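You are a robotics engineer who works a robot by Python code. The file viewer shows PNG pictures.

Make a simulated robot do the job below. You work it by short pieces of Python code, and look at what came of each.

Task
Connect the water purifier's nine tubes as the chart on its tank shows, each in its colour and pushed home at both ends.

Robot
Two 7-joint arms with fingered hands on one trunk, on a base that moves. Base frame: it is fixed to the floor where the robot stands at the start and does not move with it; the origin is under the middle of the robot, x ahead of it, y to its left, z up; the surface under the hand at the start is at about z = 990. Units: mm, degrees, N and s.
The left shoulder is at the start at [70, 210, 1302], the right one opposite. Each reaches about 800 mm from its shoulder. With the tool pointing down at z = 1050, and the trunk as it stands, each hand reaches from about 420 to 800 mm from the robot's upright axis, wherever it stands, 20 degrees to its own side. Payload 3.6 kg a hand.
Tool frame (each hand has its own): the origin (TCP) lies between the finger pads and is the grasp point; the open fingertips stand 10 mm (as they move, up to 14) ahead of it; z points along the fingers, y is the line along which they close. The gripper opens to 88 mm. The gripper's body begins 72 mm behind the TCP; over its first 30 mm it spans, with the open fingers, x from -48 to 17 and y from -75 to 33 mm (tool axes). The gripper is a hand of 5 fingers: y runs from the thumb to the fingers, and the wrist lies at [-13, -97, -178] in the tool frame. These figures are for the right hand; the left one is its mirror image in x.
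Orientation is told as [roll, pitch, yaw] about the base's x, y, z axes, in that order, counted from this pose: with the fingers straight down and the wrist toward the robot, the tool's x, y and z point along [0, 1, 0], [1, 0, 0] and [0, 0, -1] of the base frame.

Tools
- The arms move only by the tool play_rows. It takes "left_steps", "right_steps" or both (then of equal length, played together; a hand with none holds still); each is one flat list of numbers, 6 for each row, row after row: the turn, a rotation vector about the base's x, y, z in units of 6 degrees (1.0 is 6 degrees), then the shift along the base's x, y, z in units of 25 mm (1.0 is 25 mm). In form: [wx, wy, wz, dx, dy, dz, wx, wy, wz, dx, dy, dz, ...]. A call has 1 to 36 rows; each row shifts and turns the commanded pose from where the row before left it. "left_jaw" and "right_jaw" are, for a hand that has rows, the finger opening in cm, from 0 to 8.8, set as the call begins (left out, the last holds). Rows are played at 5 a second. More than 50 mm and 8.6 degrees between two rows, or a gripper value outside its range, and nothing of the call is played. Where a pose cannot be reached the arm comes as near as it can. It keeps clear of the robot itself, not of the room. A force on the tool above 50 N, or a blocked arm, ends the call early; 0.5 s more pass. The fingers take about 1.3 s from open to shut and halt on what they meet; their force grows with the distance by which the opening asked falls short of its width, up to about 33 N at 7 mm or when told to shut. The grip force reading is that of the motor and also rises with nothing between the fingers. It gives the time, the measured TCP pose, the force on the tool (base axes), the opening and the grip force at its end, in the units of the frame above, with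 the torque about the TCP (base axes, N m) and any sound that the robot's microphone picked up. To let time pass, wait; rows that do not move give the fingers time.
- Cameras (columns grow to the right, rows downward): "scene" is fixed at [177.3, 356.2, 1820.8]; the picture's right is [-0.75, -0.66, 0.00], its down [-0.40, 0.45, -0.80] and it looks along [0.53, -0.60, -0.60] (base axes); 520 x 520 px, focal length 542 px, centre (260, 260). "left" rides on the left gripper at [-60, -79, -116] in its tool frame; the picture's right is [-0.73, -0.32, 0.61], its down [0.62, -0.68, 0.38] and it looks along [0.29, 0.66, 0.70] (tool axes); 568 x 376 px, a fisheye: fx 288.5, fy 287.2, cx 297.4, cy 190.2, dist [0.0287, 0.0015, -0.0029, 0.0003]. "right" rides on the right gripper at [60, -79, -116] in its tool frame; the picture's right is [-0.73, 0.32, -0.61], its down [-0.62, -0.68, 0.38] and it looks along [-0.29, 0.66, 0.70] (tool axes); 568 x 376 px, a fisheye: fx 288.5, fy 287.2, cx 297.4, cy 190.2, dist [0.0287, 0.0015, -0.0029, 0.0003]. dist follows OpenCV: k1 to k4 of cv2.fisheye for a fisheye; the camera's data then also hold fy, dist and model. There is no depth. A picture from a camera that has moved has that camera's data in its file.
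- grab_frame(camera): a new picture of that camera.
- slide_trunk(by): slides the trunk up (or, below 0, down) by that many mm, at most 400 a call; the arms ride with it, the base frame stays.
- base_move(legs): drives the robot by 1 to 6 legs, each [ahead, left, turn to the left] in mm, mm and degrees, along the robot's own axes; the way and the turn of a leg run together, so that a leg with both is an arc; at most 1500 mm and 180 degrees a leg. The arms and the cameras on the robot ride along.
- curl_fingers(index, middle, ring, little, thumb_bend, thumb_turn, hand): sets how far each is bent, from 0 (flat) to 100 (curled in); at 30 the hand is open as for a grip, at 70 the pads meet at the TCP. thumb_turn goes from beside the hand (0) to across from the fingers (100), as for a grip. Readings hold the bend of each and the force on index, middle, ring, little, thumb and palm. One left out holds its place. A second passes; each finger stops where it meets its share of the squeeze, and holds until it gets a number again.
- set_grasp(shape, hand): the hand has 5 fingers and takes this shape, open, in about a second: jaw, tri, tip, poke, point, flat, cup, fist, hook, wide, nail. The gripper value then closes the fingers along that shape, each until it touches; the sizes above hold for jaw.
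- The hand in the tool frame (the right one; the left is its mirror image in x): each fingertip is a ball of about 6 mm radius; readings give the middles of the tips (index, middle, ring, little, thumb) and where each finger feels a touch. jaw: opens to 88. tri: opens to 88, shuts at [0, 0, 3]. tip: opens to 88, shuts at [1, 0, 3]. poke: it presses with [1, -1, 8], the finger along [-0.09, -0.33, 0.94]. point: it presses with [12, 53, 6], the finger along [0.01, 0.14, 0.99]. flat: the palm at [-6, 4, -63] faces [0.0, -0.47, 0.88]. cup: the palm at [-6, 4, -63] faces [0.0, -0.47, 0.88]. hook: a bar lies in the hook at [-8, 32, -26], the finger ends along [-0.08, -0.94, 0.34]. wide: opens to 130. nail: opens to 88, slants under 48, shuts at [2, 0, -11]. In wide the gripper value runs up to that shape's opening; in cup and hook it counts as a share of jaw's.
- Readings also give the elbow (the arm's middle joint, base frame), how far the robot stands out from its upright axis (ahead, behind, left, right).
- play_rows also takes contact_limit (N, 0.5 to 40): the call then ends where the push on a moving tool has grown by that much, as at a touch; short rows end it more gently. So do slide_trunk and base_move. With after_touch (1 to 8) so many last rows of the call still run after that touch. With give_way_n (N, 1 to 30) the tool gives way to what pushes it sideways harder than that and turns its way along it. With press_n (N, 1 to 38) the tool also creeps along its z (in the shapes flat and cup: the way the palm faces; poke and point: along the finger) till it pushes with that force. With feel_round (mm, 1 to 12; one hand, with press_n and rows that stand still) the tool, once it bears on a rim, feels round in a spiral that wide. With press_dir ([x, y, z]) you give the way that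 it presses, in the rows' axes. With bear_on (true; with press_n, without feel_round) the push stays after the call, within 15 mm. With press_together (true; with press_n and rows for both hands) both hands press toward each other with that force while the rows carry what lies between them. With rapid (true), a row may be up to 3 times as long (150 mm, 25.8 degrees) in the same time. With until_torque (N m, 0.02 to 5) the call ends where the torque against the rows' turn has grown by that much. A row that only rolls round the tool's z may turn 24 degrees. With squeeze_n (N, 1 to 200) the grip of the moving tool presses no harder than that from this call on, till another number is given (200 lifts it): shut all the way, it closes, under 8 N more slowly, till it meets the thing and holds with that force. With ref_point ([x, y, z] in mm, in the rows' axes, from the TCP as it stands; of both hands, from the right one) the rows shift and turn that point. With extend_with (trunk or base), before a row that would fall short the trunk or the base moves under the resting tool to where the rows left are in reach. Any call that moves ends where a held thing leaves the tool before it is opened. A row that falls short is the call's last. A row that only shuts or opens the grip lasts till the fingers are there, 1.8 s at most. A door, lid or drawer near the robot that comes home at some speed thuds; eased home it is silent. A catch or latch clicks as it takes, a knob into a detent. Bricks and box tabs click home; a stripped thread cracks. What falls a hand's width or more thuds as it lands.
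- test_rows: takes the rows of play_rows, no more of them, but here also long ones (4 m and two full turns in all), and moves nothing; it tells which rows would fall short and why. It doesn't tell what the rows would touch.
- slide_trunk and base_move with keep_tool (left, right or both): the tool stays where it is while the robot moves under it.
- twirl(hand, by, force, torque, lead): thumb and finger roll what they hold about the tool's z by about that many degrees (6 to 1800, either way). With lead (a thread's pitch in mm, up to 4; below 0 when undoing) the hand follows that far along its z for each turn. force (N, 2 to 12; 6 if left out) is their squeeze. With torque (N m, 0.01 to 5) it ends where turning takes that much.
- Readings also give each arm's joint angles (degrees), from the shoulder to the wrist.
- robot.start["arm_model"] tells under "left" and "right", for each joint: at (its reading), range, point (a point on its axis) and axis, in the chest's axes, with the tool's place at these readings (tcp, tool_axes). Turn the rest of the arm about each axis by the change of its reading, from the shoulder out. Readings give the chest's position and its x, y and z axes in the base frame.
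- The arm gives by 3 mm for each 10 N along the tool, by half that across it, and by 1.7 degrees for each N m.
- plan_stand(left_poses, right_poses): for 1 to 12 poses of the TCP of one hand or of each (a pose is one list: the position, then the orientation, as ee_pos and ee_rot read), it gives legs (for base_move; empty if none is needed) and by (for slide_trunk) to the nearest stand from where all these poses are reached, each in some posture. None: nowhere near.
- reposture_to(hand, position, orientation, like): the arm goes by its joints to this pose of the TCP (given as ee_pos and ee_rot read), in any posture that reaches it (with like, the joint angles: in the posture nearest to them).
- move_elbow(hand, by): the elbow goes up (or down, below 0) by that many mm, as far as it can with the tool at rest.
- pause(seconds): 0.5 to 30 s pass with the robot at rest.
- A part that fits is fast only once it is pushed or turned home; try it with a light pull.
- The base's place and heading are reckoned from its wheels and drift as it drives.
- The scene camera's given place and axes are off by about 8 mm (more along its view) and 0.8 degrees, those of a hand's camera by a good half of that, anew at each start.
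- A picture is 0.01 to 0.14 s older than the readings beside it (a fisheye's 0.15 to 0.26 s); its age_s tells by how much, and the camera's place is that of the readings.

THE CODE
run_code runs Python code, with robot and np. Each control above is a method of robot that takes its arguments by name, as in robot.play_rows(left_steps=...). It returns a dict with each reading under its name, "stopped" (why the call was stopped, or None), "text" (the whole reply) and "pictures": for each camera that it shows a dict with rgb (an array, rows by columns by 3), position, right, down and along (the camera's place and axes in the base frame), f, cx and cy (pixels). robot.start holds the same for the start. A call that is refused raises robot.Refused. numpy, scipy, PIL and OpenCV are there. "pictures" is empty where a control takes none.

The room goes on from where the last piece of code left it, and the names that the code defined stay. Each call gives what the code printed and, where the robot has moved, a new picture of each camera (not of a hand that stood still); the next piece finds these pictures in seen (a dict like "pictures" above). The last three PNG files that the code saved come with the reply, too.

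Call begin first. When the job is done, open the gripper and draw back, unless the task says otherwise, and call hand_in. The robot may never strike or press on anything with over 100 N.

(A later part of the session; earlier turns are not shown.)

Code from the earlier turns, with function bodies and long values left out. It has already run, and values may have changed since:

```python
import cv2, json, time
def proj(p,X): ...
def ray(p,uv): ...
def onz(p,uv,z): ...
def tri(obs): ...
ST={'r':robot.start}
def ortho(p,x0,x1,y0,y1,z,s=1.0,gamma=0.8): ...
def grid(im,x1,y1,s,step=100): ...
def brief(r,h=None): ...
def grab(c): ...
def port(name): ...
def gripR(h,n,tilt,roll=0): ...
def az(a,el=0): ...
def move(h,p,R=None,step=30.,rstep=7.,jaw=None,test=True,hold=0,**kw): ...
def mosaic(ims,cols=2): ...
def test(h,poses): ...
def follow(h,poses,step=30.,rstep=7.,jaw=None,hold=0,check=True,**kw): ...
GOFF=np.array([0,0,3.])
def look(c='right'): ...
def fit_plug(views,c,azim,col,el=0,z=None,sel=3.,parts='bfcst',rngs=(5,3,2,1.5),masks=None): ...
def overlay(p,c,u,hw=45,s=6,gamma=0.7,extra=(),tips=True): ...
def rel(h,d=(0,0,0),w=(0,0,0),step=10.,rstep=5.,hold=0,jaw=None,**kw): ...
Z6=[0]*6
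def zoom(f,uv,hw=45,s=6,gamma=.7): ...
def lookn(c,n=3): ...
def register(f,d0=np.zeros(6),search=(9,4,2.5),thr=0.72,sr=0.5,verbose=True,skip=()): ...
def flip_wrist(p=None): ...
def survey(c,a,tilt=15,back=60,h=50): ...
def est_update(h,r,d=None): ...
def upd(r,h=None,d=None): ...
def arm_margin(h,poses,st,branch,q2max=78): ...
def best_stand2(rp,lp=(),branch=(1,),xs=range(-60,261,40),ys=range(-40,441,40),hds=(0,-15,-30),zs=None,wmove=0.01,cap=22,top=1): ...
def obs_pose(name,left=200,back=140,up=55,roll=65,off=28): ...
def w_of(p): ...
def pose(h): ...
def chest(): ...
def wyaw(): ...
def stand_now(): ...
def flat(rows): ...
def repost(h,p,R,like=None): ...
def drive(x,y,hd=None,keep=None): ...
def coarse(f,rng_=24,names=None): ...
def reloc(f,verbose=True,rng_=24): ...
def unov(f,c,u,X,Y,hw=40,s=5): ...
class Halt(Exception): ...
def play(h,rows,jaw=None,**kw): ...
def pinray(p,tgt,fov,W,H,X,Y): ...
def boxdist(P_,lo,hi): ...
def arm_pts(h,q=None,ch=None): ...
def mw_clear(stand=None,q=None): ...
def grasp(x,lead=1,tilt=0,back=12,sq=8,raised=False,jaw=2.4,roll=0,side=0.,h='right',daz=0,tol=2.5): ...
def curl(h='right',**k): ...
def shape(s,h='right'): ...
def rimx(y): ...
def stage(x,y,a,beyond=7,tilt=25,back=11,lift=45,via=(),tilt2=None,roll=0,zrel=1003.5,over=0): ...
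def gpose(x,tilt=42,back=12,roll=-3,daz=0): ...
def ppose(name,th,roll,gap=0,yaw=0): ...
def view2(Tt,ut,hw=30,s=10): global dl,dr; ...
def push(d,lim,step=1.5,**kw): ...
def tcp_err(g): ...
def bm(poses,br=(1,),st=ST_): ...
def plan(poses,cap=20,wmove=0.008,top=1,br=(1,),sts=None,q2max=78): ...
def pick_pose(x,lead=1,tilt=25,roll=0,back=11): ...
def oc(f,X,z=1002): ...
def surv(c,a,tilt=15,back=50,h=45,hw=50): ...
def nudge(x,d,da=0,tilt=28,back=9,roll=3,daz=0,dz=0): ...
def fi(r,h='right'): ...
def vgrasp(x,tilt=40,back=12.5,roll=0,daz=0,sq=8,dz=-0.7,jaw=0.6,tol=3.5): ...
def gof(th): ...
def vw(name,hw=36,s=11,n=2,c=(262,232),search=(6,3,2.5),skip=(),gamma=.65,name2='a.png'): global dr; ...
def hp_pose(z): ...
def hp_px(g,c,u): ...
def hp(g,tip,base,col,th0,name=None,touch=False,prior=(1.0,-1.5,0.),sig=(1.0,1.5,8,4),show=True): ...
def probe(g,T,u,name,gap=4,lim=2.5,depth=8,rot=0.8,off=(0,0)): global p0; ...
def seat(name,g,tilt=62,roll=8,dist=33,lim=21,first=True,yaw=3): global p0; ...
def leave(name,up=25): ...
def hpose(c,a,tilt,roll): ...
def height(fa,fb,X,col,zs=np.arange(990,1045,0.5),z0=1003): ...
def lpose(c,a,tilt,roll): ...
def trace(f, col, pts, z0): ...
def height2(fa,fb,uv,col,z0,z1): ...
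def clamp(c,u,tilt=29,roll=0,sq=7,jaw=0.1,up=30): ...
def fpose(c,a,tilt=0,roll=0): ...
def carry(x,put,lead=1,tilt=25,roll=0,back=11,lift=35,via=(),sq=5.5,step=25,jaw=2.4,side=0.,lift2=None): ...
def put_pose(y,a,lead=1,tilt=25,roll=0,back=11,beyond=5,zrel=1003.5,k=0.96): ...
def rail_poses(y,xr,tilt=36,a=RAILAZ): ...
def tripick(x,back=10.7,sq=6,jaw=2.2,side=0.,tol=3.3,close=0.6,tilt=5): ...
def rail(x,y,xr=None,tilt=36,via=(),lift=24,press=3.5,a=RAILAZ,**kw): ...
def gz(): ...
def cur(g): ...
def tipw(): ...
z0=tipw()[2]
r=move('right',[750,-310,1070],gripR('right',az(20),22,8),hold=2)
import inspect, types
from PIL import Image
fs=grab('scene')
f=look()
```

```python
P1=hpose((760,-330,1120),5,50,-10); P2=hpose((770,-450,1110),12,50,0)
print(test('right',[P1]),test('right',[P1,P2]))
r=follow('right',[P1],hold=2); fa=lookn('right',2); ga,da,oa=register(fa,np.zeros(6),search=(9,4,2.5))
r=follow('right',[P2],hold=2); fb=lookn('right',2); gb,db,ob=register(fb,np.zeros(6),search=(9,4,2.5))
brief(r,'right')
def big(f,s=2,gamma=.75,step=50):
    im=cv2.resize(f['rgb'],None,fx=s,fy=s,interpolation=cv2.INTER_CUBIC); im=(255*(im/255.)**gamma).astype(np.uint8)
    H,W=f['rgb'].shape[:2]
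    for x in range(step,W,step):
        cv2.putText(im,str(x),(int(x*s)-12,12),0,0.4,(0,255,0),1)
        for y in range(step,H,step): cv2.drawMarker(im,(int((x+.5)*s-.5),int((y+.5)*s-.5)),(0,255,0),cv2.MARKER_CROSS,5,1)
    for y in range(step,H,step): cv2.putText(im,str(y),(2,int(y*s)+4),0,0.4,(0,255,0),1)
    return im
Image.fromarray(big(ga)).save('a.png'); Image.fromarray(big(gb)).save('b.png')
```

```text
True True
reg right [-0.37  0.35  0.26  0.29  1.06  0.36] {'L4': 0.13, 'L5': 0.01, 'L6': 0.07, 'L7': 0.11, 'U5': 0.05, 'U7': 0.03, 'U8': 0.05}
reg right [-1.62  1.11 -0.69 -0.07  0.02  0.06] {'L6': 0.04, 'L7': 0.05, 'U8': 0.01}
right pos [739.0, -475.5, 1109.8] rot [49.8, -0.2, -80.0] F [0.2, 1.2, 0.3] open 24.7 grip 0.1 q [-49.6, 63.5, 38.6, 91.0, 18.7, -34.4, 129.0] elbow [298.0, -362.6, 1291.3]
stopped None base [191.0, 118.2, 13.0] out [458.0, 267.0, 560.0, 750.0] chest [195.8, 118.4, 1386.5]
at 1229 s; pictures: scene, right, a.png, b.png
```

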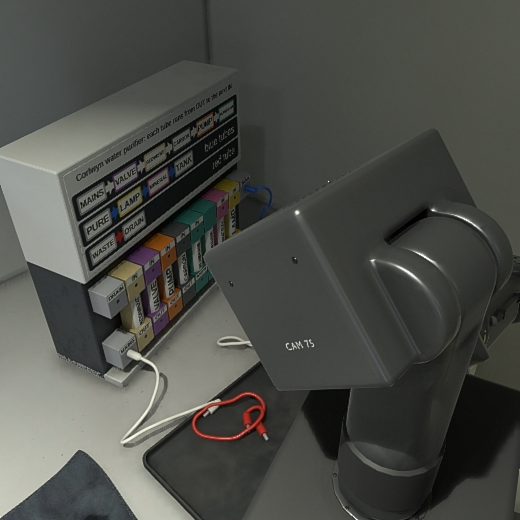

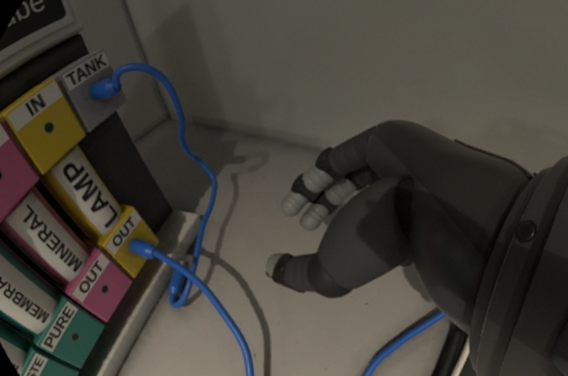

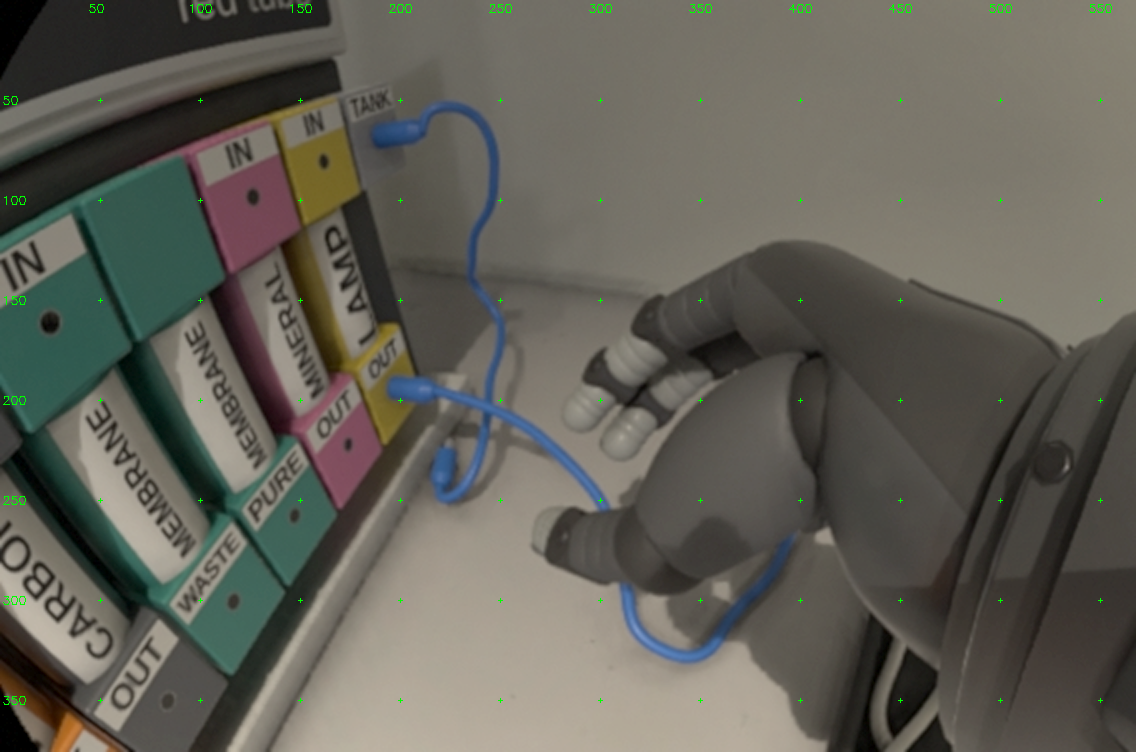

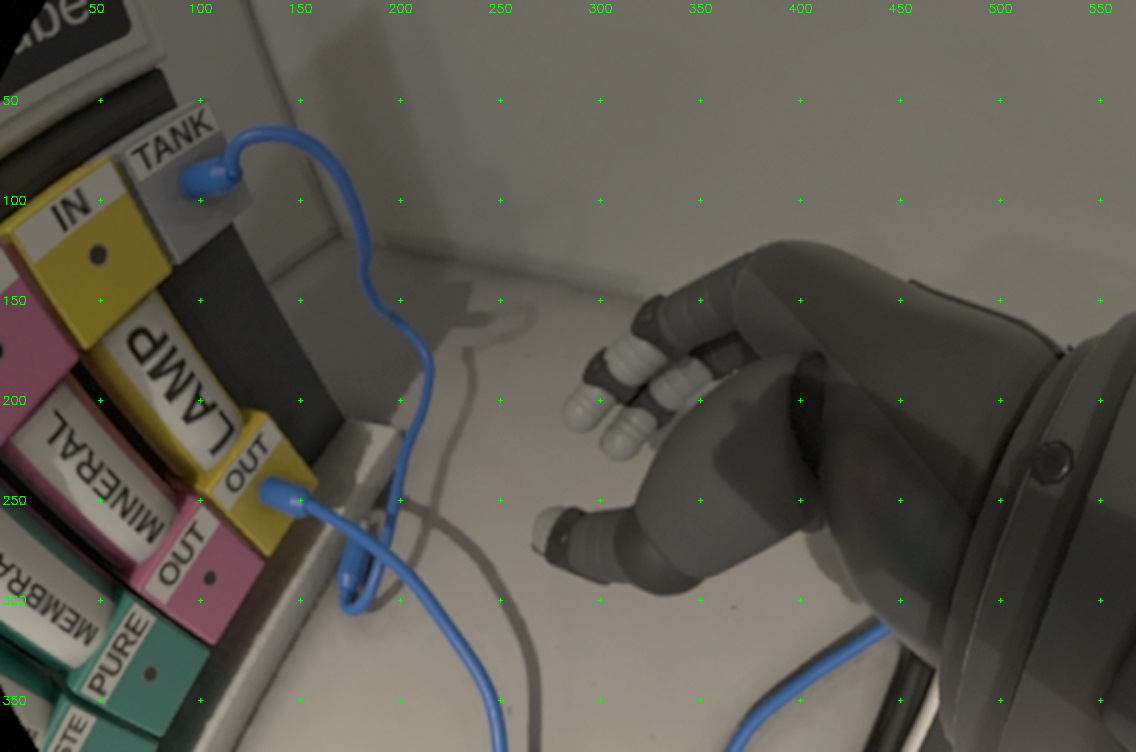

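```python
def curve3(fa,pa,fb,pb):
    # pa: points in view a; pb: polyline in view b. Nearest ray pairs.
    pb=np.array(pb,float); t=np.r_[0,np.cumsum(np.linalg.norm(np.diff(pb,axis=0),axis=1))]; s=np.linspace(0,t[-1],600); Q=np.c_[np.interp(s,t,pb[:,0]),np.interp(s,t,pb[:,1])]
    oa,ob=np.array(fa['position']),np.array(fb['position']); Db=np.array([ray(fb,q) for q in Q]); out=[]; j0=0
    for uv in pa:
        d=ray(fa,uv); n=np.cross(d,ob-oa); n/=np.linalg.norm(n); e=Db@n; k=[j for j in range(max(j0-20,0),599) if e[j]*e[j+1]<=0]
        j=k[0] if k else j0+np.abs(e[j0:]).argmin(); j0=j; X,er=tri([(fa,uv),(fb,Q[j])]); out.append(X); print(uv,Q[j].round(),X.round(),er[0])
    return np.array(out)
B1=curve3(ga,[(214,58),(225,53),(240,60),(247,85),(243,107),(236,137),(250,165),(246,190),(242,215),(235,240),(226,249)],gb,[(115,88),(117,73),(132,66),(155,70),(172,88),(182,115),(183,140),(192,155),(208,168),(214,185),(207,215),(198,250),(193,275),(186,298),(177,306)])
print(np.linalg.norm(np.diff(B1,axis=0),axis=1).sum())
B2=curve3(ga,[(220,196),(240,202),(265,216),(285,233),(300,250)],gb,[(152,250),(175,262),(200,285),(225,320),(243,350),(251,376)])
print(tri([(ga,(220,243)),(gb,(172,293))]),tri([(ga,(226,219)),(gb,(186,255))]))
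print(onz(ga,(343,328),993).round(),onz(ga,(314,300),1000).round(),onz(ga,(390,280),993).round())
```

```text
(214, 58) [116.  77.] [ 905. -463. 1195.] [0. 0.]
(225, 53) [117.  76.] [ 882. -454. 1199.] [0.  0.1]
(240, 60) [156.  71.] [ 891. -487. 1186.] [-0.  -0.1]
(247, 85) [177. 102.] [ 893. -496. 1155.] [-0.1 -0.1]
(243, 107) [183. 128.] [ 907. -498. 1127.] [-0. -0.]
(236, 137) [192. 155.] [ 944. -517. 1076.] [-0.1 -0.1]
(250, 165) [213. 189.] [ 926. -512. 1036.] [-0. -0.]
(246, 190) [204. 227.] [ 908. -471. 1024.] [-0. -0.]
(242, 215) [195. 264.] [ 891. -434. 1015.] [-0. -0.]
(235, 240) [187. 295.] [ 886. -406. 1001.] [-0. -0.]
(226, 249) [188. 291.] [ 918. -415.  964.] [-0. -0.]
404.74007053075763
(220, 196) [157. 253.] [ 896. -414. 1057.] [-0. -0.]
(240, 202) [178. 265.] [ 872. -416. 1052.] [-0. -0.]
(265, 216) [204. 291.] [ 839. -411. 1046.] [-0. -0.]
(285, 233) [225. 320.] [ 812. -402. 1039.] [-0. -0.]
(300, 250) [241. 347.] [ 792. -392. 1032.] [-0. -0.]
(array([ 906.73, -398.91,  994.98]), [array([-0.6, -0.5]), array([0.7, 0.6])]) (array([ 932.71, -443.99,  989.45]), [array([-0.5, -0.4]), array([0.6, 0.5])])
[ 735. -350.  993.] [ 769. -365. 1000.] [ 709. -415.  993.]
at 1229 s; pictures: none, as the robot has not moved
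```

```python
def Rleg(a,tilt,roll): return gripR('right',az(a),tilt,roll)
for ro in (25,-25):
    R=Rleg(112,0,ro); print(ro,R[:,2].round(2))
G=np.array([903,-460,1021.])
for a in (112,100,90):
  for ro in (-25,-35):
    P=[hpose(G,a,0,ro),hpose((855,-490,1030),a,0,ro),hpose((850,-490,1085),a,0,ro),hpose((825,-425,1055),a+15,0,ro)]
    print(a,ro); s=plan(P,q2max=95)
```

```text
25 [-0.39 -0.16 -0.91]
-25 [ 0.39  0.16 -0.91]
112 -25
stand [240. -40.   0.] margin 37 now -50 [[45, 43, -41, 39, 123, -35, -77], [31, 58, -37, 68, 125, -40, -73]]
112 -35
stand [200. -40.  15.] margin 24 now -50 [[59, 58, -117, 31, -122, -45, -128], [65, 78, -112, 62, -140, -46, -133]]
100 -25
stand [240. -40.   0.] margin 52 now -50 [[40, 48, -44, 54, 101, -18, -44], [25, 62, -37, 79, 112, -24, -52]]
100 -35
stand [200.   0.  15.] margin 31 now -50 [[55, 63, -106, 38, -116, -34, -136], [63, 81, -111, 66, -127, -38, -141]]
90 -25
stand [240. -20.   0.] margin 56 now -50 [[38, 49, -45, 58, 63, -14, -1], [21, 63, -34, 83, 87, -17, -23]]
90 -35
stand [200.  40.  15.] margin 29 now -50 [[40, 63, -73, 37, -130, -23, -136], [13, 82, -53, 66, -129, -29, -142]]
at 1229 s; pictures: none, as the robot has not moved
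```

```python
r=follow('right',[hpose((740,-380,1120),10,48,0)],hold=1)
r=drive(200,25,0,keep='right'); r=drive(236,25,0,keep='right'); brief(r,'right')
f=lookn('right',2); g,d,obs=reloc(f); print(stand_now())
f=lookn('right',2); gc,d,obs=register(f,np.zeros(6),search=(6,3,2.5))
Image.fromarray(big(gc)).save('a.png')
G=np.array([903,-460,1021.])
print(test('right',[hpose(G+[-50,0,50],100,0,-25),hpose(G,100,0,-25),hpose((855,-490,1030),100,0,-25),hpose((850,-490,1085),100,0,-25),hpose((825,-425,1055),115,0,-25)]))
```

```text
base [ 201.6   24.2    0.3 1382.2] None
base [ 237.3   25.9    0.2 1383.7] None
right pos [714.8, -399.1, 1121.1] rot [48.2, 0.0, -81.7] F [0.1, 0.0, 0.0] open 24.7 grip 0.0 q [-4.1, 59.7, -10.5, 122.9, 1.9, -74.8, 135.9] elbow [298.7, -454.4, 1223.7]
stopped None base [223.8, 17.8, -1.6] out [523.0, 267.0, 561.0, 551.0] chest [226.6, 17.2, 1383.7]
reg right [-3.13 -2.3   0.34 -0.1   0.14 -0.06] {'L4': 0.06, 'L5': 0.05, 'L6': 0.04, 'L7': 0.13, 'U7': 0.07, 'U8': 0.01}
[ 234.4    23.94    0.12 1383.7 ]
reg right [ 0.01  0.05  0.38 -0.1   0.15 -0.02] {'L4': 0.07, 'L5': 0.07, 'L6': 0.07, 'L7': 0.11, 'U7': 0.08, 'U8': 0.01}
True
at 1235 s; pictures: scene, right, left, a.png
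```

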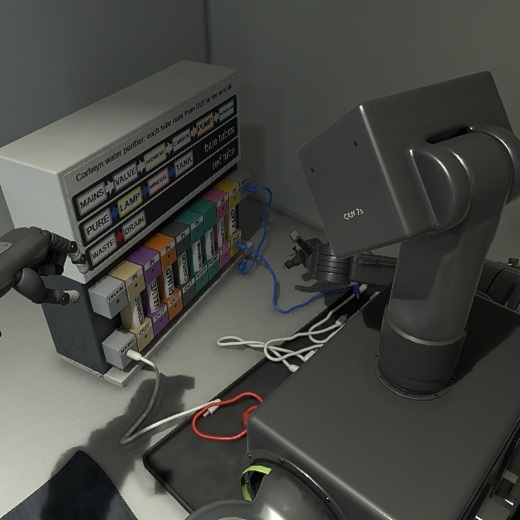

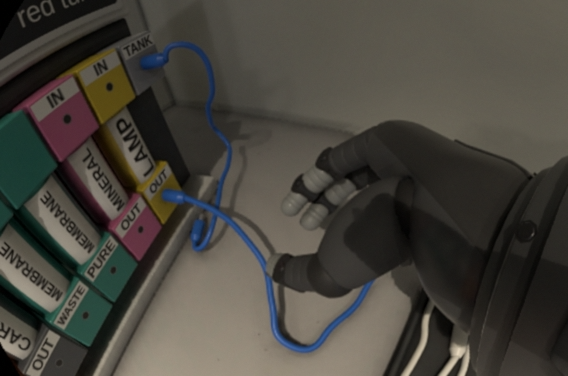

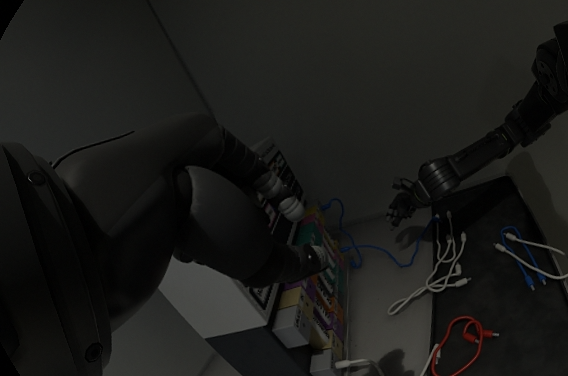

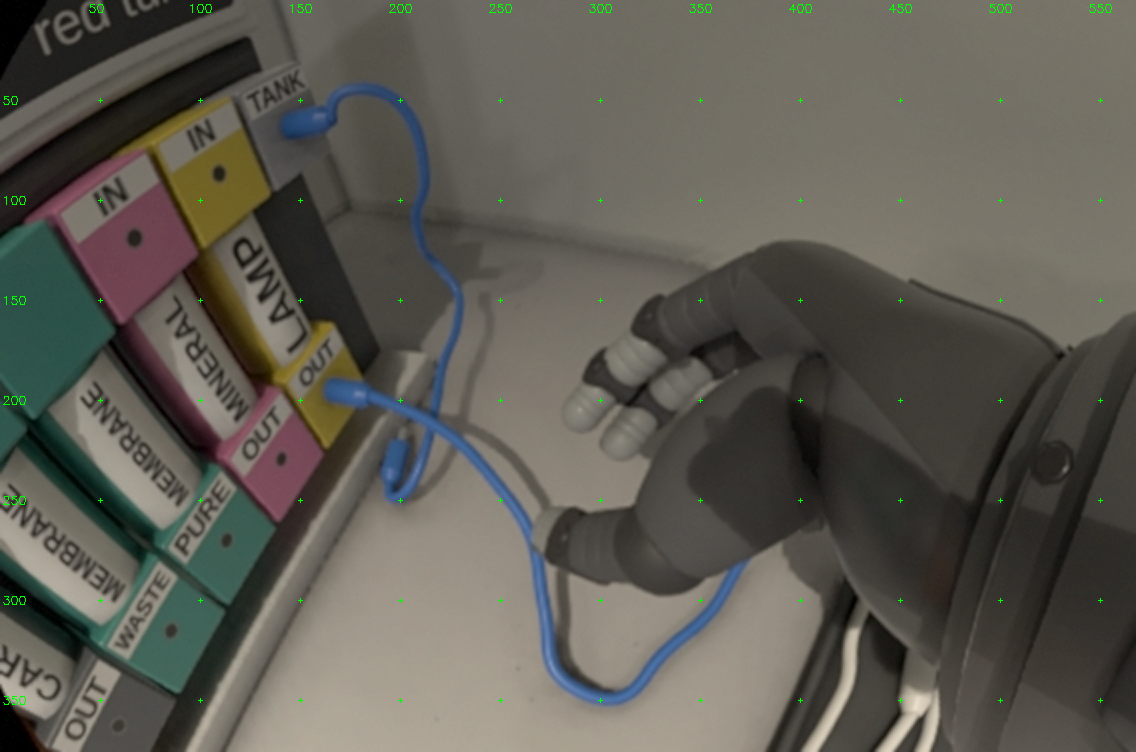

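```python
Pa=hpose(G+[-90,0,75],100,0,-28); Pb=hpose(G+[-45,0,35],100,0,-28)
r=follow('right',[hpose((760,-430,1120),55,20,-10),Pa],hold=2)
play('right',[Z6],squeeze_n=200); shape('tip'); r=play('right',[Z6]*3,jaw=2.4)
f=lookn('right',2); gd,d,obs=register(f,np.zeros(6),search=(6,3,2.5))
r=follow('right',[Pb],hold=2,step=15); brief(r,'right')
f=lookn('right',2); ge,d,obs=register(f,np.zeros(6),search=(6,3,2.5))
Image.fromarray(big(gd)).save('a.png'); Image.fromarray(big(ge)).save('b.png')
```

```text
reg right [ 0.8  -0.77  0.75  0.09  0.04  0.2 ] {'L3': 0.05, 'L4': 0.16, 'L5': 0.06, 'L6': 0.04, 'L7': 0.13, 'U7': 0.12, 'U8': 0.02}
right pos [830.7, -484.3, 1060.2] rot [0.2, -28.3, 8.5] F [-0.6, 0.1, -0.1] open 22.9 grip 0.1 q [30.2, 59.0, -35.2, 62.6, 118.6, -20.5, -57.8] elbow [385.9, -452.6, 1247.9]
stopped None base [223.8, 17.8, -1.6] out [646.0, 267.0, 561.0, 585.0] chest [226.9, 16.9, 1383.7]
reg right [ 0.71  0.8  -0.46 -0.2   0.04 -0.13] {'L5': 0.23, 'L6': 0.09, 'L7': 0.08, 'U8': 0.06}
at 1243 s; pictures: scene, right, a.png, b.png
```

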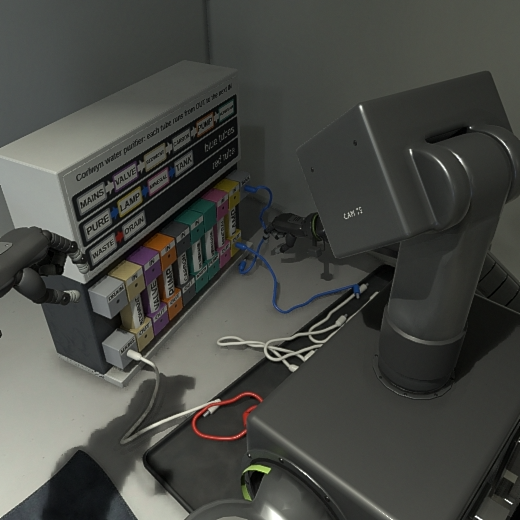

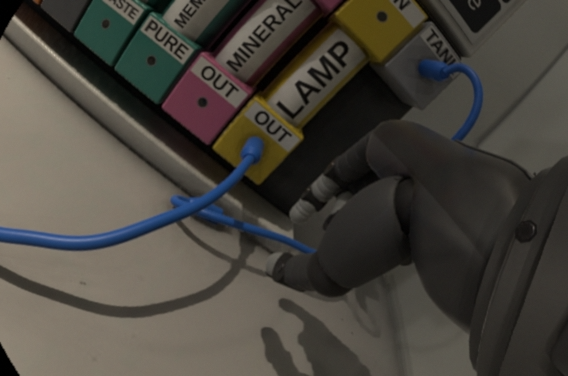

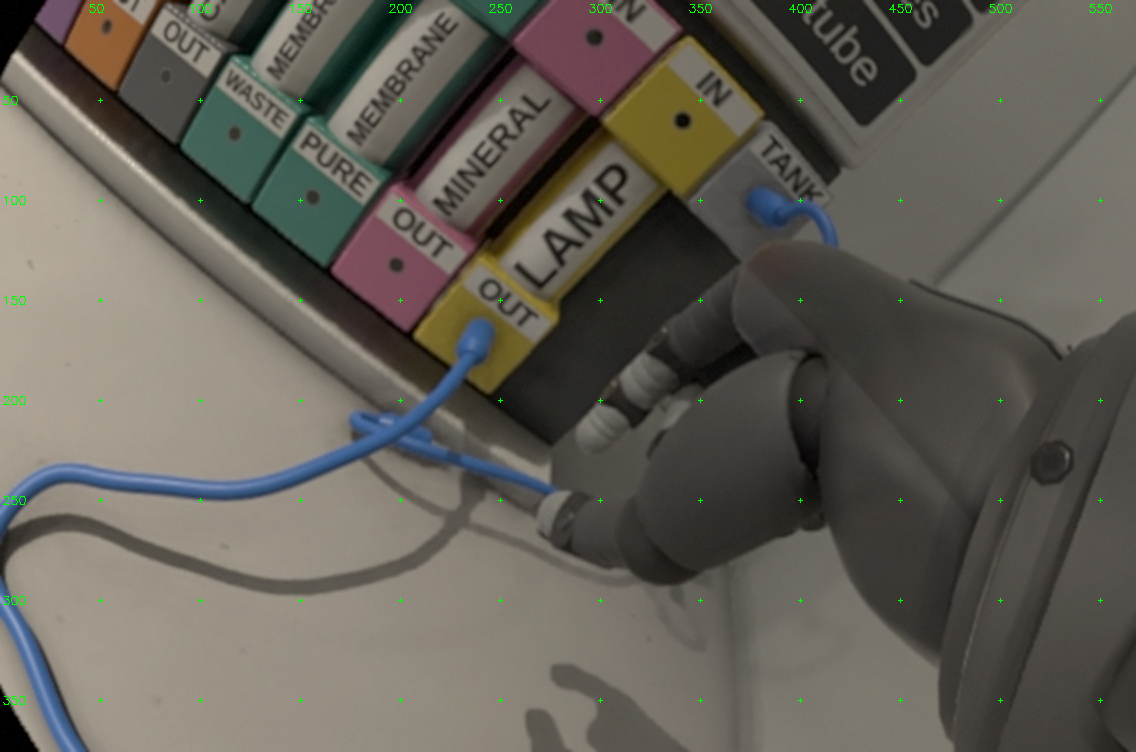

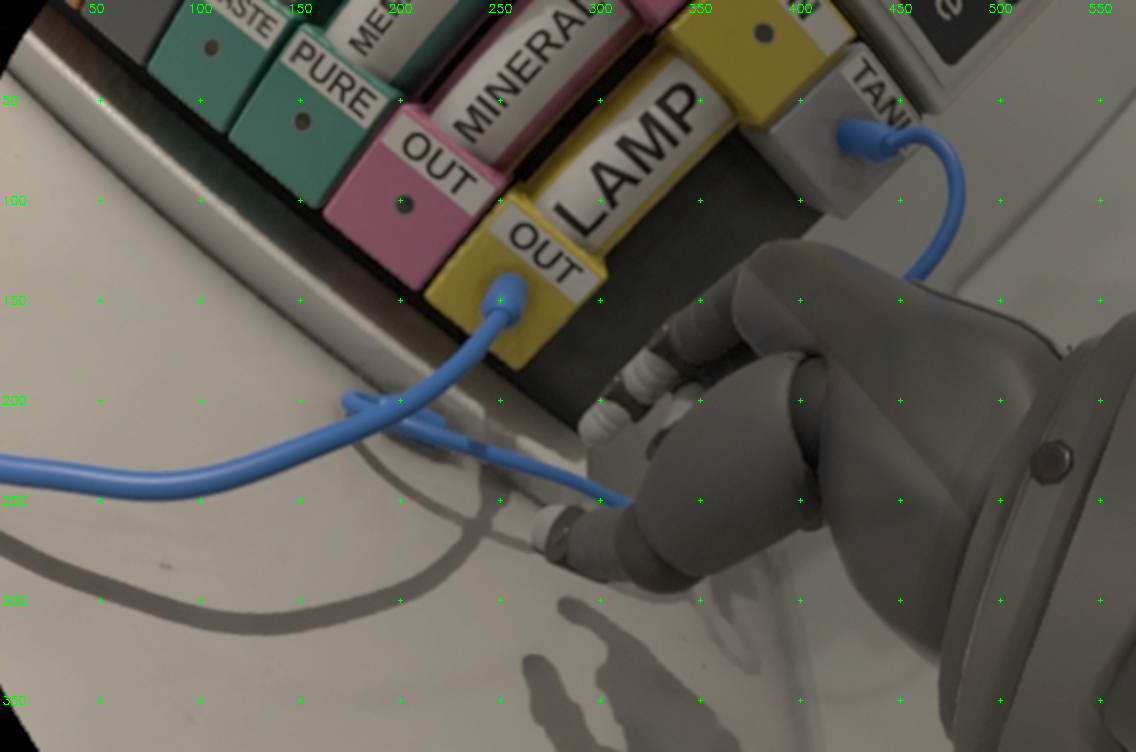

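```python
pa=[(250,165),(249.5,176),(246,190),(243.5,203),(242,215),(239,229),(235,240),(226,249),(221,246)]
Lg=curve3(ge,[(310,249),(285,238),(265,232),(245,226),(225,220),(205,214),(180,206),(174,200)],ga,pa)
pc=[(229,148),(229,162),(222,182),(218.5,200),(215,215),(211,232),(206,244),(200,249)]
Lg2=curve3(ge,[(310,249),(285,238),(265,232),(245,226),(225,220),(205,214),(180,206)],gc,pc)
Lg3=curve3(ge,[(240,177),(215,195),(180,213),(130,233),(80,243),(30,238),(2,234)],ga,[(220,196),(240,202),(265,216),(285,233),(300,250),(311,280),(314,300),(320,318),(343,328)])
```

```text
(310, 249) [250. 176.] [ 913. -490. 1033.] [ 0. -0.]
(285, 238) [247. 187.] [ 903. -468. 1030.] [ 0.1 -0. ]
(265, 232) [245. 197.] [ 898. -454. 1026.] [ 0. -0.]
(245, 226) [243. 207.] [ 893. -441. 1022.] [ 0. -0.]
(225, 220) [242. 217.] [ 887. -428. 1018.] [ 0. -0.]
(205, 214) [239. 227.] [ 883. -416. 1014.] [ 0.1 -0. ]
(180, 206) [233. 242.] [ 884. -399. 1004.] [ 0. -0.]
(174, 200) [229. 246.] [ 885. -393. 1003.] [ 0. -0.]
(310, 249) [227. 167.] [ 912. -490. 1033.] [ 0.1 -0. ]
(285, 238) [222. 182.] [ 903. -468. 1030.] [ 0. -0.]
(265, 232) [220. 193.] [ 896. -454. 1027.] [ 0.1 -0. ]
(245, 226) [218. 204.] [ 890. -441. 1023.] [ 0.1 -0. ]
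(225, 220) [215. 215.] [ 886. -428. 1019.] [ 0. -0.]
(205, 214) [212. 227.] [ 882. -416. 1015.] [ 0. -0.]
(180, 206) [207. 242.] [ 881. -399. 1006.] [ 0.1 -0. ]
(240, 177) [234. 200.] [ 880. -417. 1052.] [ 0.1 -0. ]
(215, 195) [255. 210.] [ 853. -415. 1047.] [ 0.1 -0. ]
(180, 213) [273. 223.] [ 829. -410. 1041.] [ 0.3 -0.1]
(130, 233) [291. 240.] [ 806. -401. 1032.] [ 0. -0.]
(80, 243) [303. 257.] [ 790. -391. 1025.] [ 0.3 -0.2]
(30, 238) [310. 277.] [ 776. -376. 1019.] [ 0.1 -0.1]
(2, 234) [313. 290.] [ 770. -366. 1014.] [ 0.1 -0.1]
at 1243 s; pictures: none, as the robot has not moved
```

```python
G=np.array([897,-454,1026.5]); p,R=hpose(G,108,0,-26); p=p+R[:,2]*1.0-R[:,0]*1.0
r=follow('right',[(p-R[:,2]*25,R)],hold=1,step=12); r=move('right',p,R,step=4,contact_limit=2,test=False,hold=1); f0=look()
r=play('right',[Z6]*6,jaw=0,squeeze_n=5); fi(r); f1=look()
r=follow('right',[hpose((865,-492,1040),108,0,-26)],step=12,hold=1,check=False); fi(r); f2=look()
r=follow('right',[hpose((838,-485,1100),112,0,-20)],step=15,hold=3,check=False); fi(r); f3=look()
Image.fromarray(mosaic([zoom(v,(250,230),90,3,.7) for v in (f0,f1,f2,f3)],2)).save('a.png')
```

```text
t 1250.3 open 0.0 ff [0.0, 0.0, 0.0] tips [[2.3, 7.2, 4.2], [-7.4, -2.4, -47.5], [1.0, -8.3, 2.7]] F [-0.01, -0.08, 0.16] touch [] 
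t 1251.8 open 0.0 ff [0.1, 0.1, 0.1] tips [[2.3, 7.2, 4.2], [-7.4, -2.4, -47.5], [1.0, -8.3, 2.7]] F [0.4, 0.1, 0.4] touch [] 
t 1253.5 open 0.0 ff [0.0, 0.0, 0.0] tips [[2.3, 7.2, 4.2], [-7.4, -2.4, -47.5], [0.9, -8.6, 3.6]] F [-0.39, 0.5, -0.15] touch []
at 1254 s; pictures: scene, right, a.png
```

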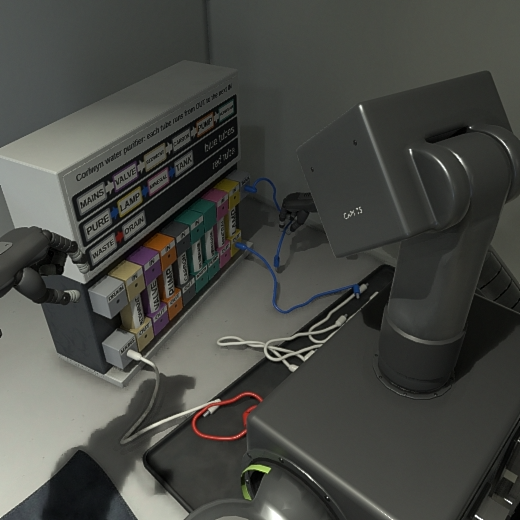

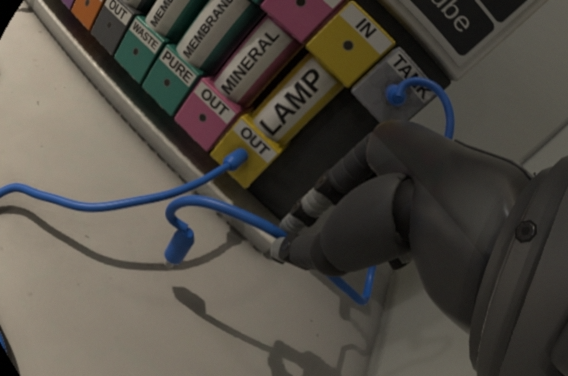

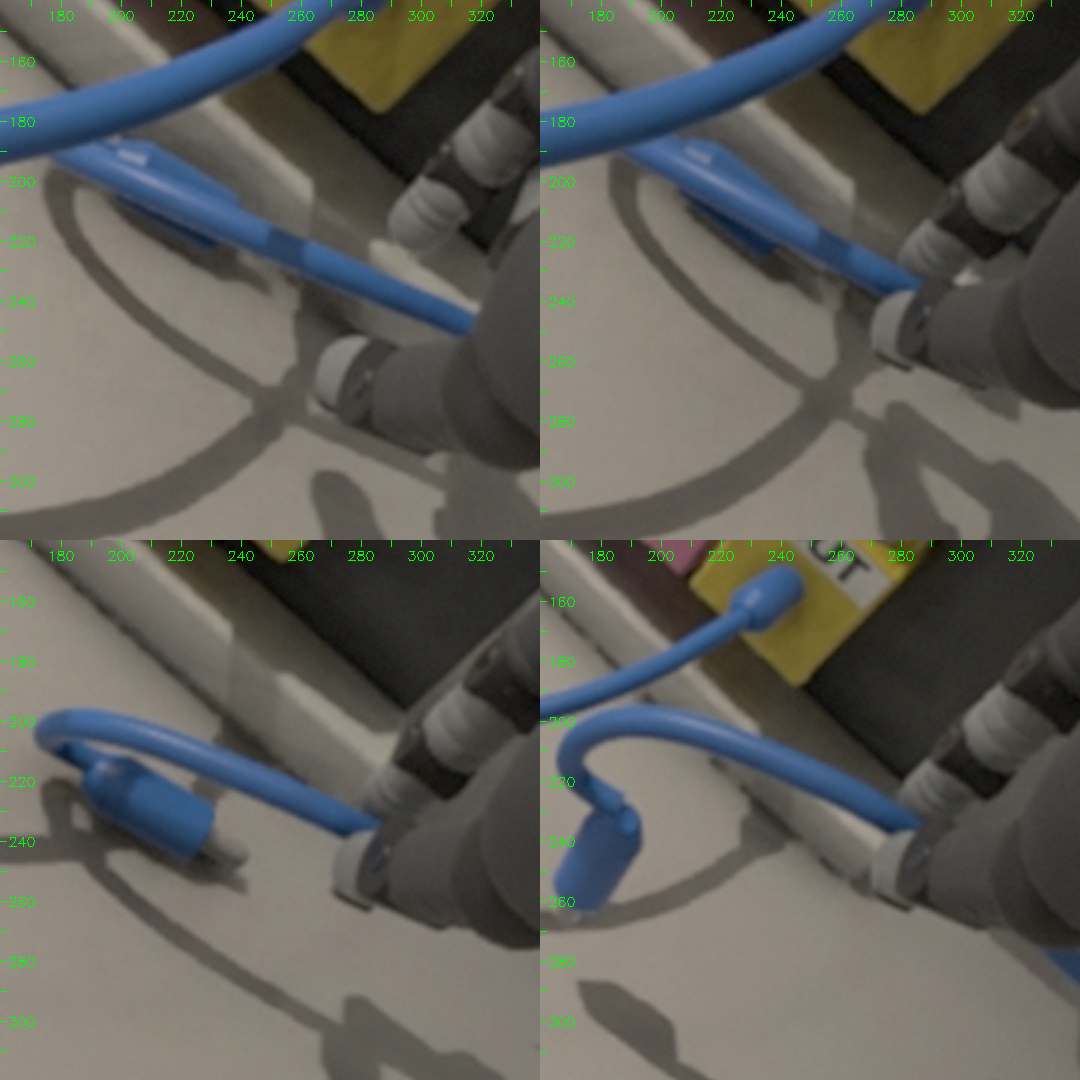

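```python
fs=grab('scene'); f=look(); g,d,obs=register(f,np.zeros(6),search=(6,3,2.5))
Image.fromarray(mosaic([zoom(fs,(275,235),50,6,.7),zoom(g,(210,230),75,4,.7)],2)).save('a.png')
print(proj(fs,port('L8')),proj(fs,port('U9')),proj(fs,gz()))
```

```text
reg right [ 1.1  -0.13  0.01  0.07 -0.02 -0.02] {'L4': 0.02, 'L5': 0.02, 'L6': 0.05, 'L7': 0.05, 'U8': 0.02}
[[238.16 250.16]] [[247.71 194.12]] [[286.98 236.05]]
at 1255 s; pictures: a.png
```

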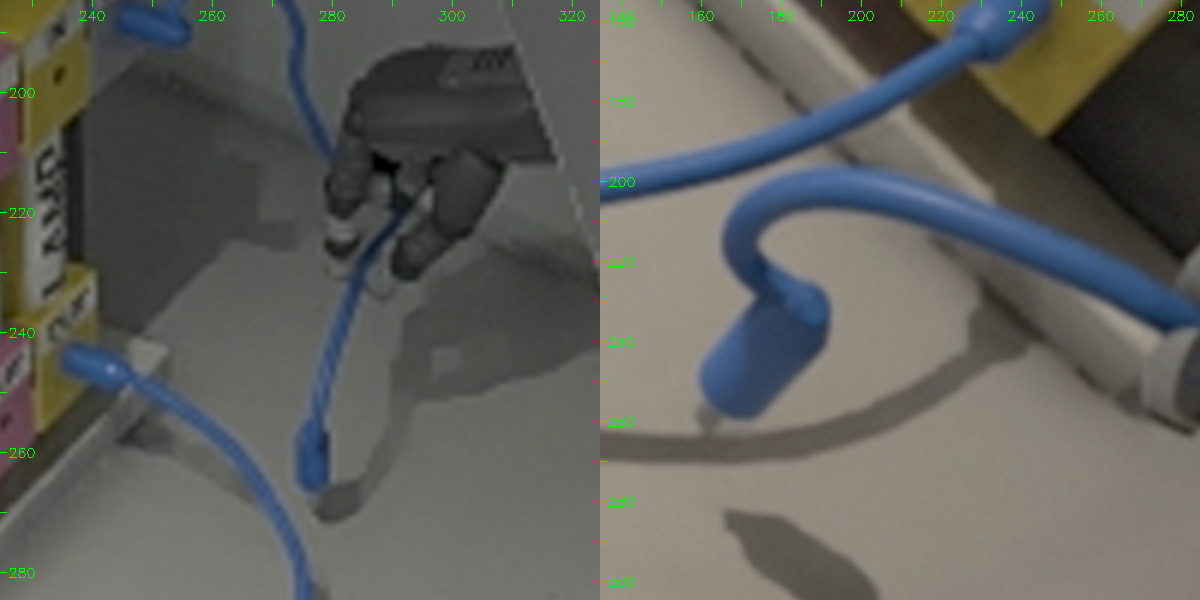

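```python
SO=np.array([2.8,5.5])
print(tri([(g,(187,229)),(fs,np.array([277,254.5])+SO)])); print(tri([(g,(161.5,260)),(fs,np.array([277,268.5])+SO)])); print(tri([(g,(172,248)),(fs,np.array([277,264])+SO)]))
print(tri([(g,(175,205)),(fs,np.array([277.5,256])+SO)]),gz())
x,n,e=fit_plug([g],tri([(g,(172,250)),(fs,np.array([277,265])+SO)])[0],0,'b',el=-88,sel=10,parts='bfc'); print(x,n,e)
Image.fromarray(overlay(g,x[:3],az(x[3],x[4]),hw=40,s=8)).save('a.png')
```

```text
(array([ 823.9 , -443.31, 1057.82]), [array([ 1.2, -0.9]), array([0.2, 0.3])])
(array([ 823.45, -443.52, 1016.82]), [array([ 0.1, -0.1]), array([0., 0.])])
(array([ 824.55, -443.25, 1031.23]), [array([-1.2,  1. ]), array([-0.3, -0.3])])
(array([ 814.4 , -431.12, 1067.93]), [array([-2.9,  1.9]), array([-0.4, -0.7])]) [ 838.1 -484.7 1099.7]
[ 831.86 -440.66 1017.81   13.37  -94.59] [30] 0.04349864970177919
at 1255 s; pictures: a.png
```

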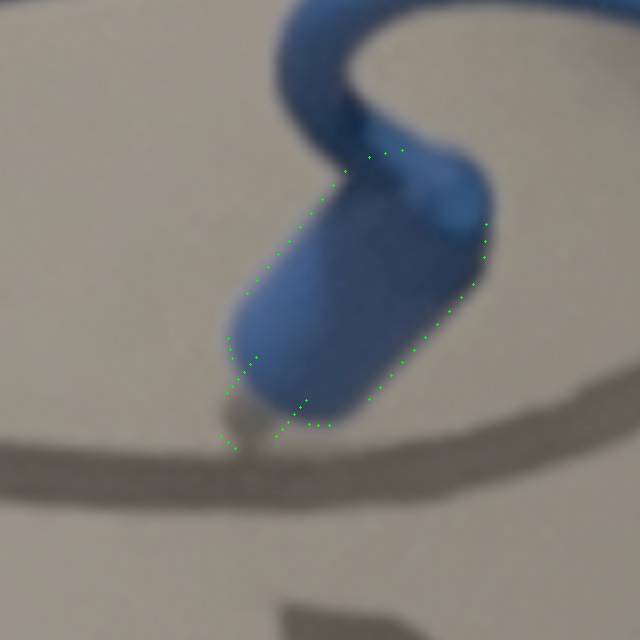

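```python
PP=[hpose((838,-480,1136),112,0,-24),hpose((845,-425,1136),112,0,-24),hpose((858,-425,1105),112,0,-24),hpose((872,-428,1082),112,0,-24)]
r=follow('right',PP,step=10,hold=3); fi(r)
fs=grab('scene'); f=look(); g,d,obs=register(f,np.zeros(6),search=(6,3,2.5))
Image.fromarray(mosaic([zoom(fs,(255,245),50,6,.7),zoom(g,(210,230),75,4,.7)],2)).save('a.png')
```

```text
t 1259.8 open 0.0 ff [0.1, 0.0, 0.1] tips [[1.2, 6.0, 4.3], [-7.4, -2.4, -47.5], [0.9, -8.6, 3.6]] F [-0.01, -0.28, -0.28] touch [] 
reg right [ 0.37  0.24 -0.32 -0.05  0.06 -0.04] {'L3': 0.11, 'L4': 0.1, 'L5': 0.04, 'L6': 0.08, 'L7': 0.12, 'U7': 0.07, 'U8': 0.05}
at 1260 s; pictures: scene, right, a.png
```

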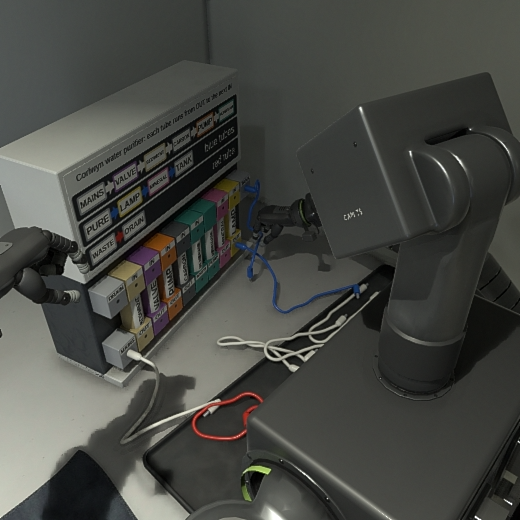

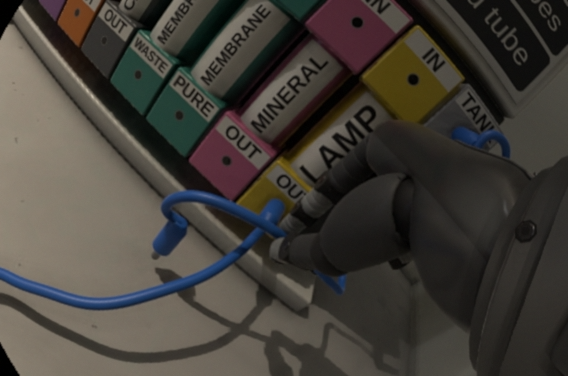

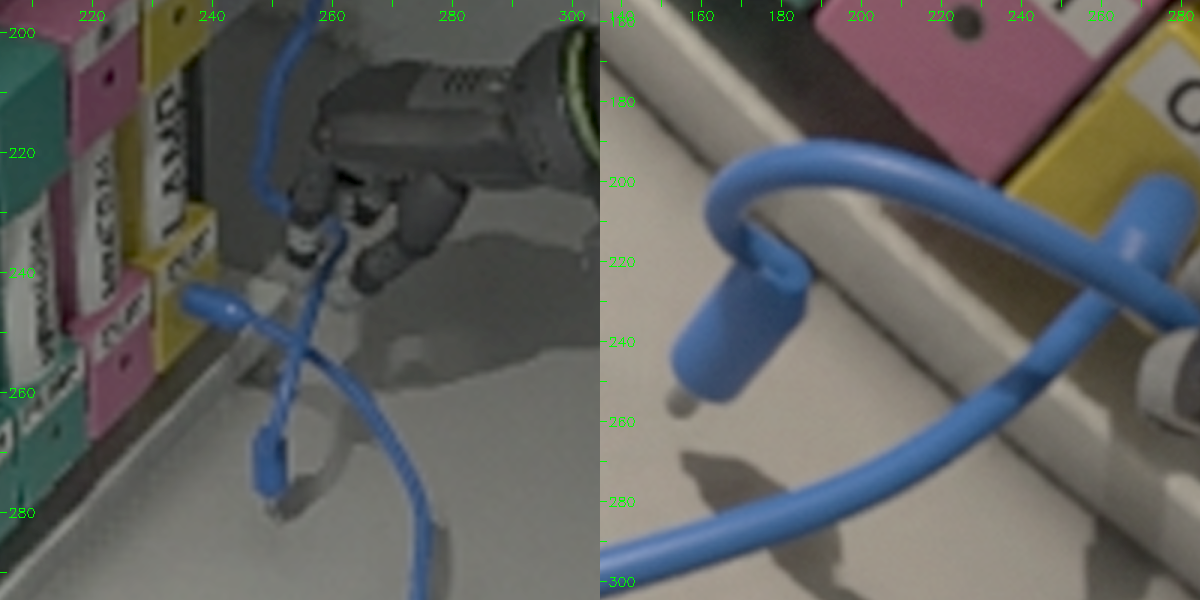

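```python
ims=[]
for d in [(1,-2,-8),(1,-3,-8),(1,-3,-7)]:
    r=rel('right',d,step=3,hold=2); f=look(); ims.append(zoom(f,(215,235),80,3,.7))
fs=grab('scene'); ims.append(zoom(fs,(255,255),40,6,.7))
Image.fromarray(mosaic(ims,2)).save('a.png'); print(gz())
```

```text
[ 874.8 -436.4 1058.4]
at 1263 s; pictures: scene, right, a.png
```

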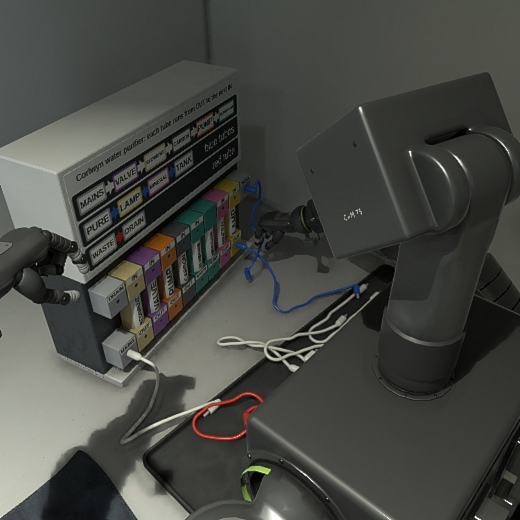

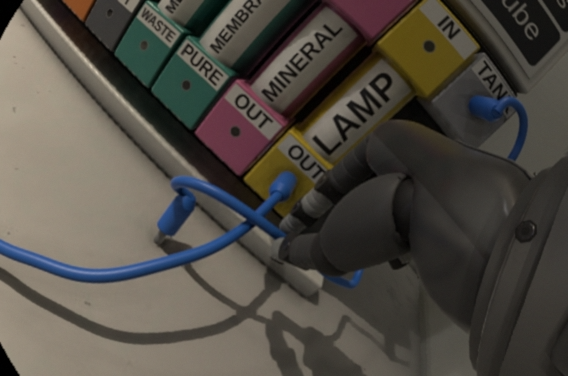

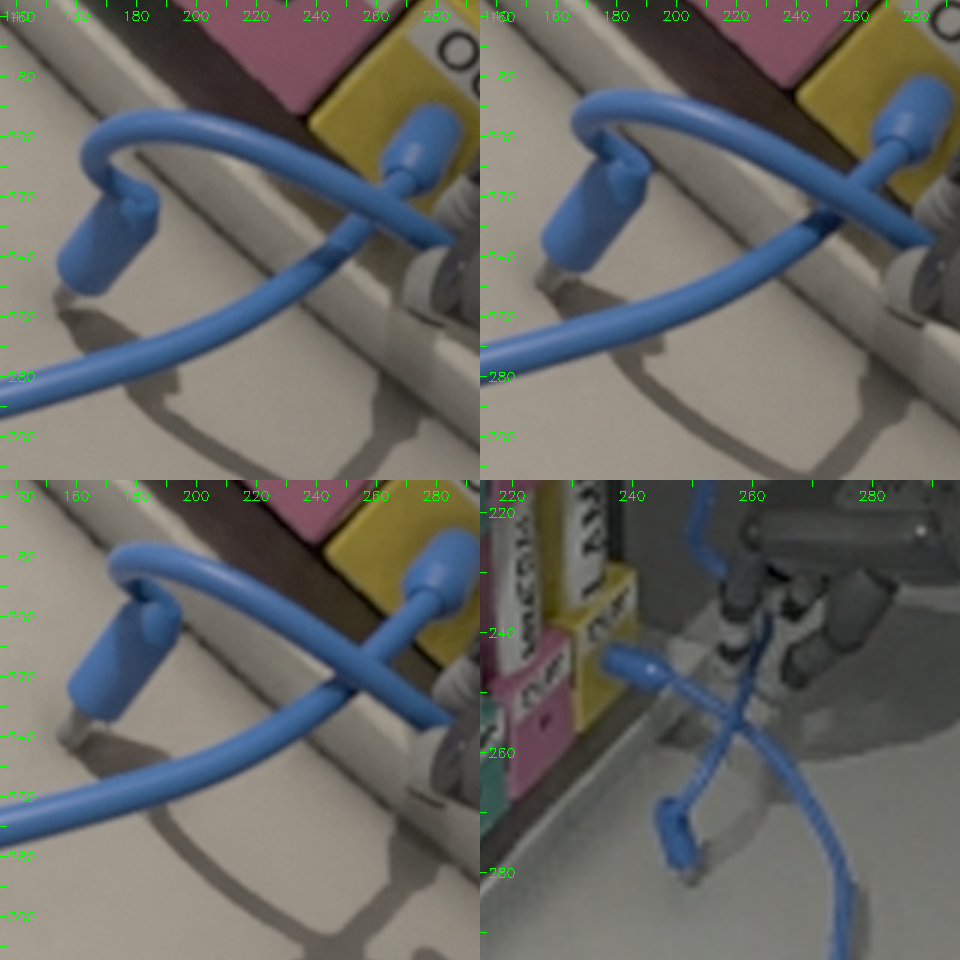

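```python
ims=[]
r=rel('right',(-7,-2,-4),step=2,hold=2); f=look(); ims.append(zoom(f,(215,225),80,3,.7))
r=rel('right',(0,0,-5),step=2,hold=2); f=look(); ims.append(zoom(f,(215,225),80,3,.7))
r=play('right',[Z6]*5,jaw=2.6,squeeze_n=200); f=look(); ims.append(zoom(f,(215,225),80,3,.7))
p,R=pose('right'); r=rel('right',-R[:,2]*35,step=7,hold=8); f=look(); ims.append(zoom(f,(215,225),80,3,.7))
Image.fromarray(mosaic(ims,2)).save('a.png'); print(gz())
```

```text
[ 854.6 -444.1 1081.1]
at 1270 s; pictures: scene, right, a.png
```

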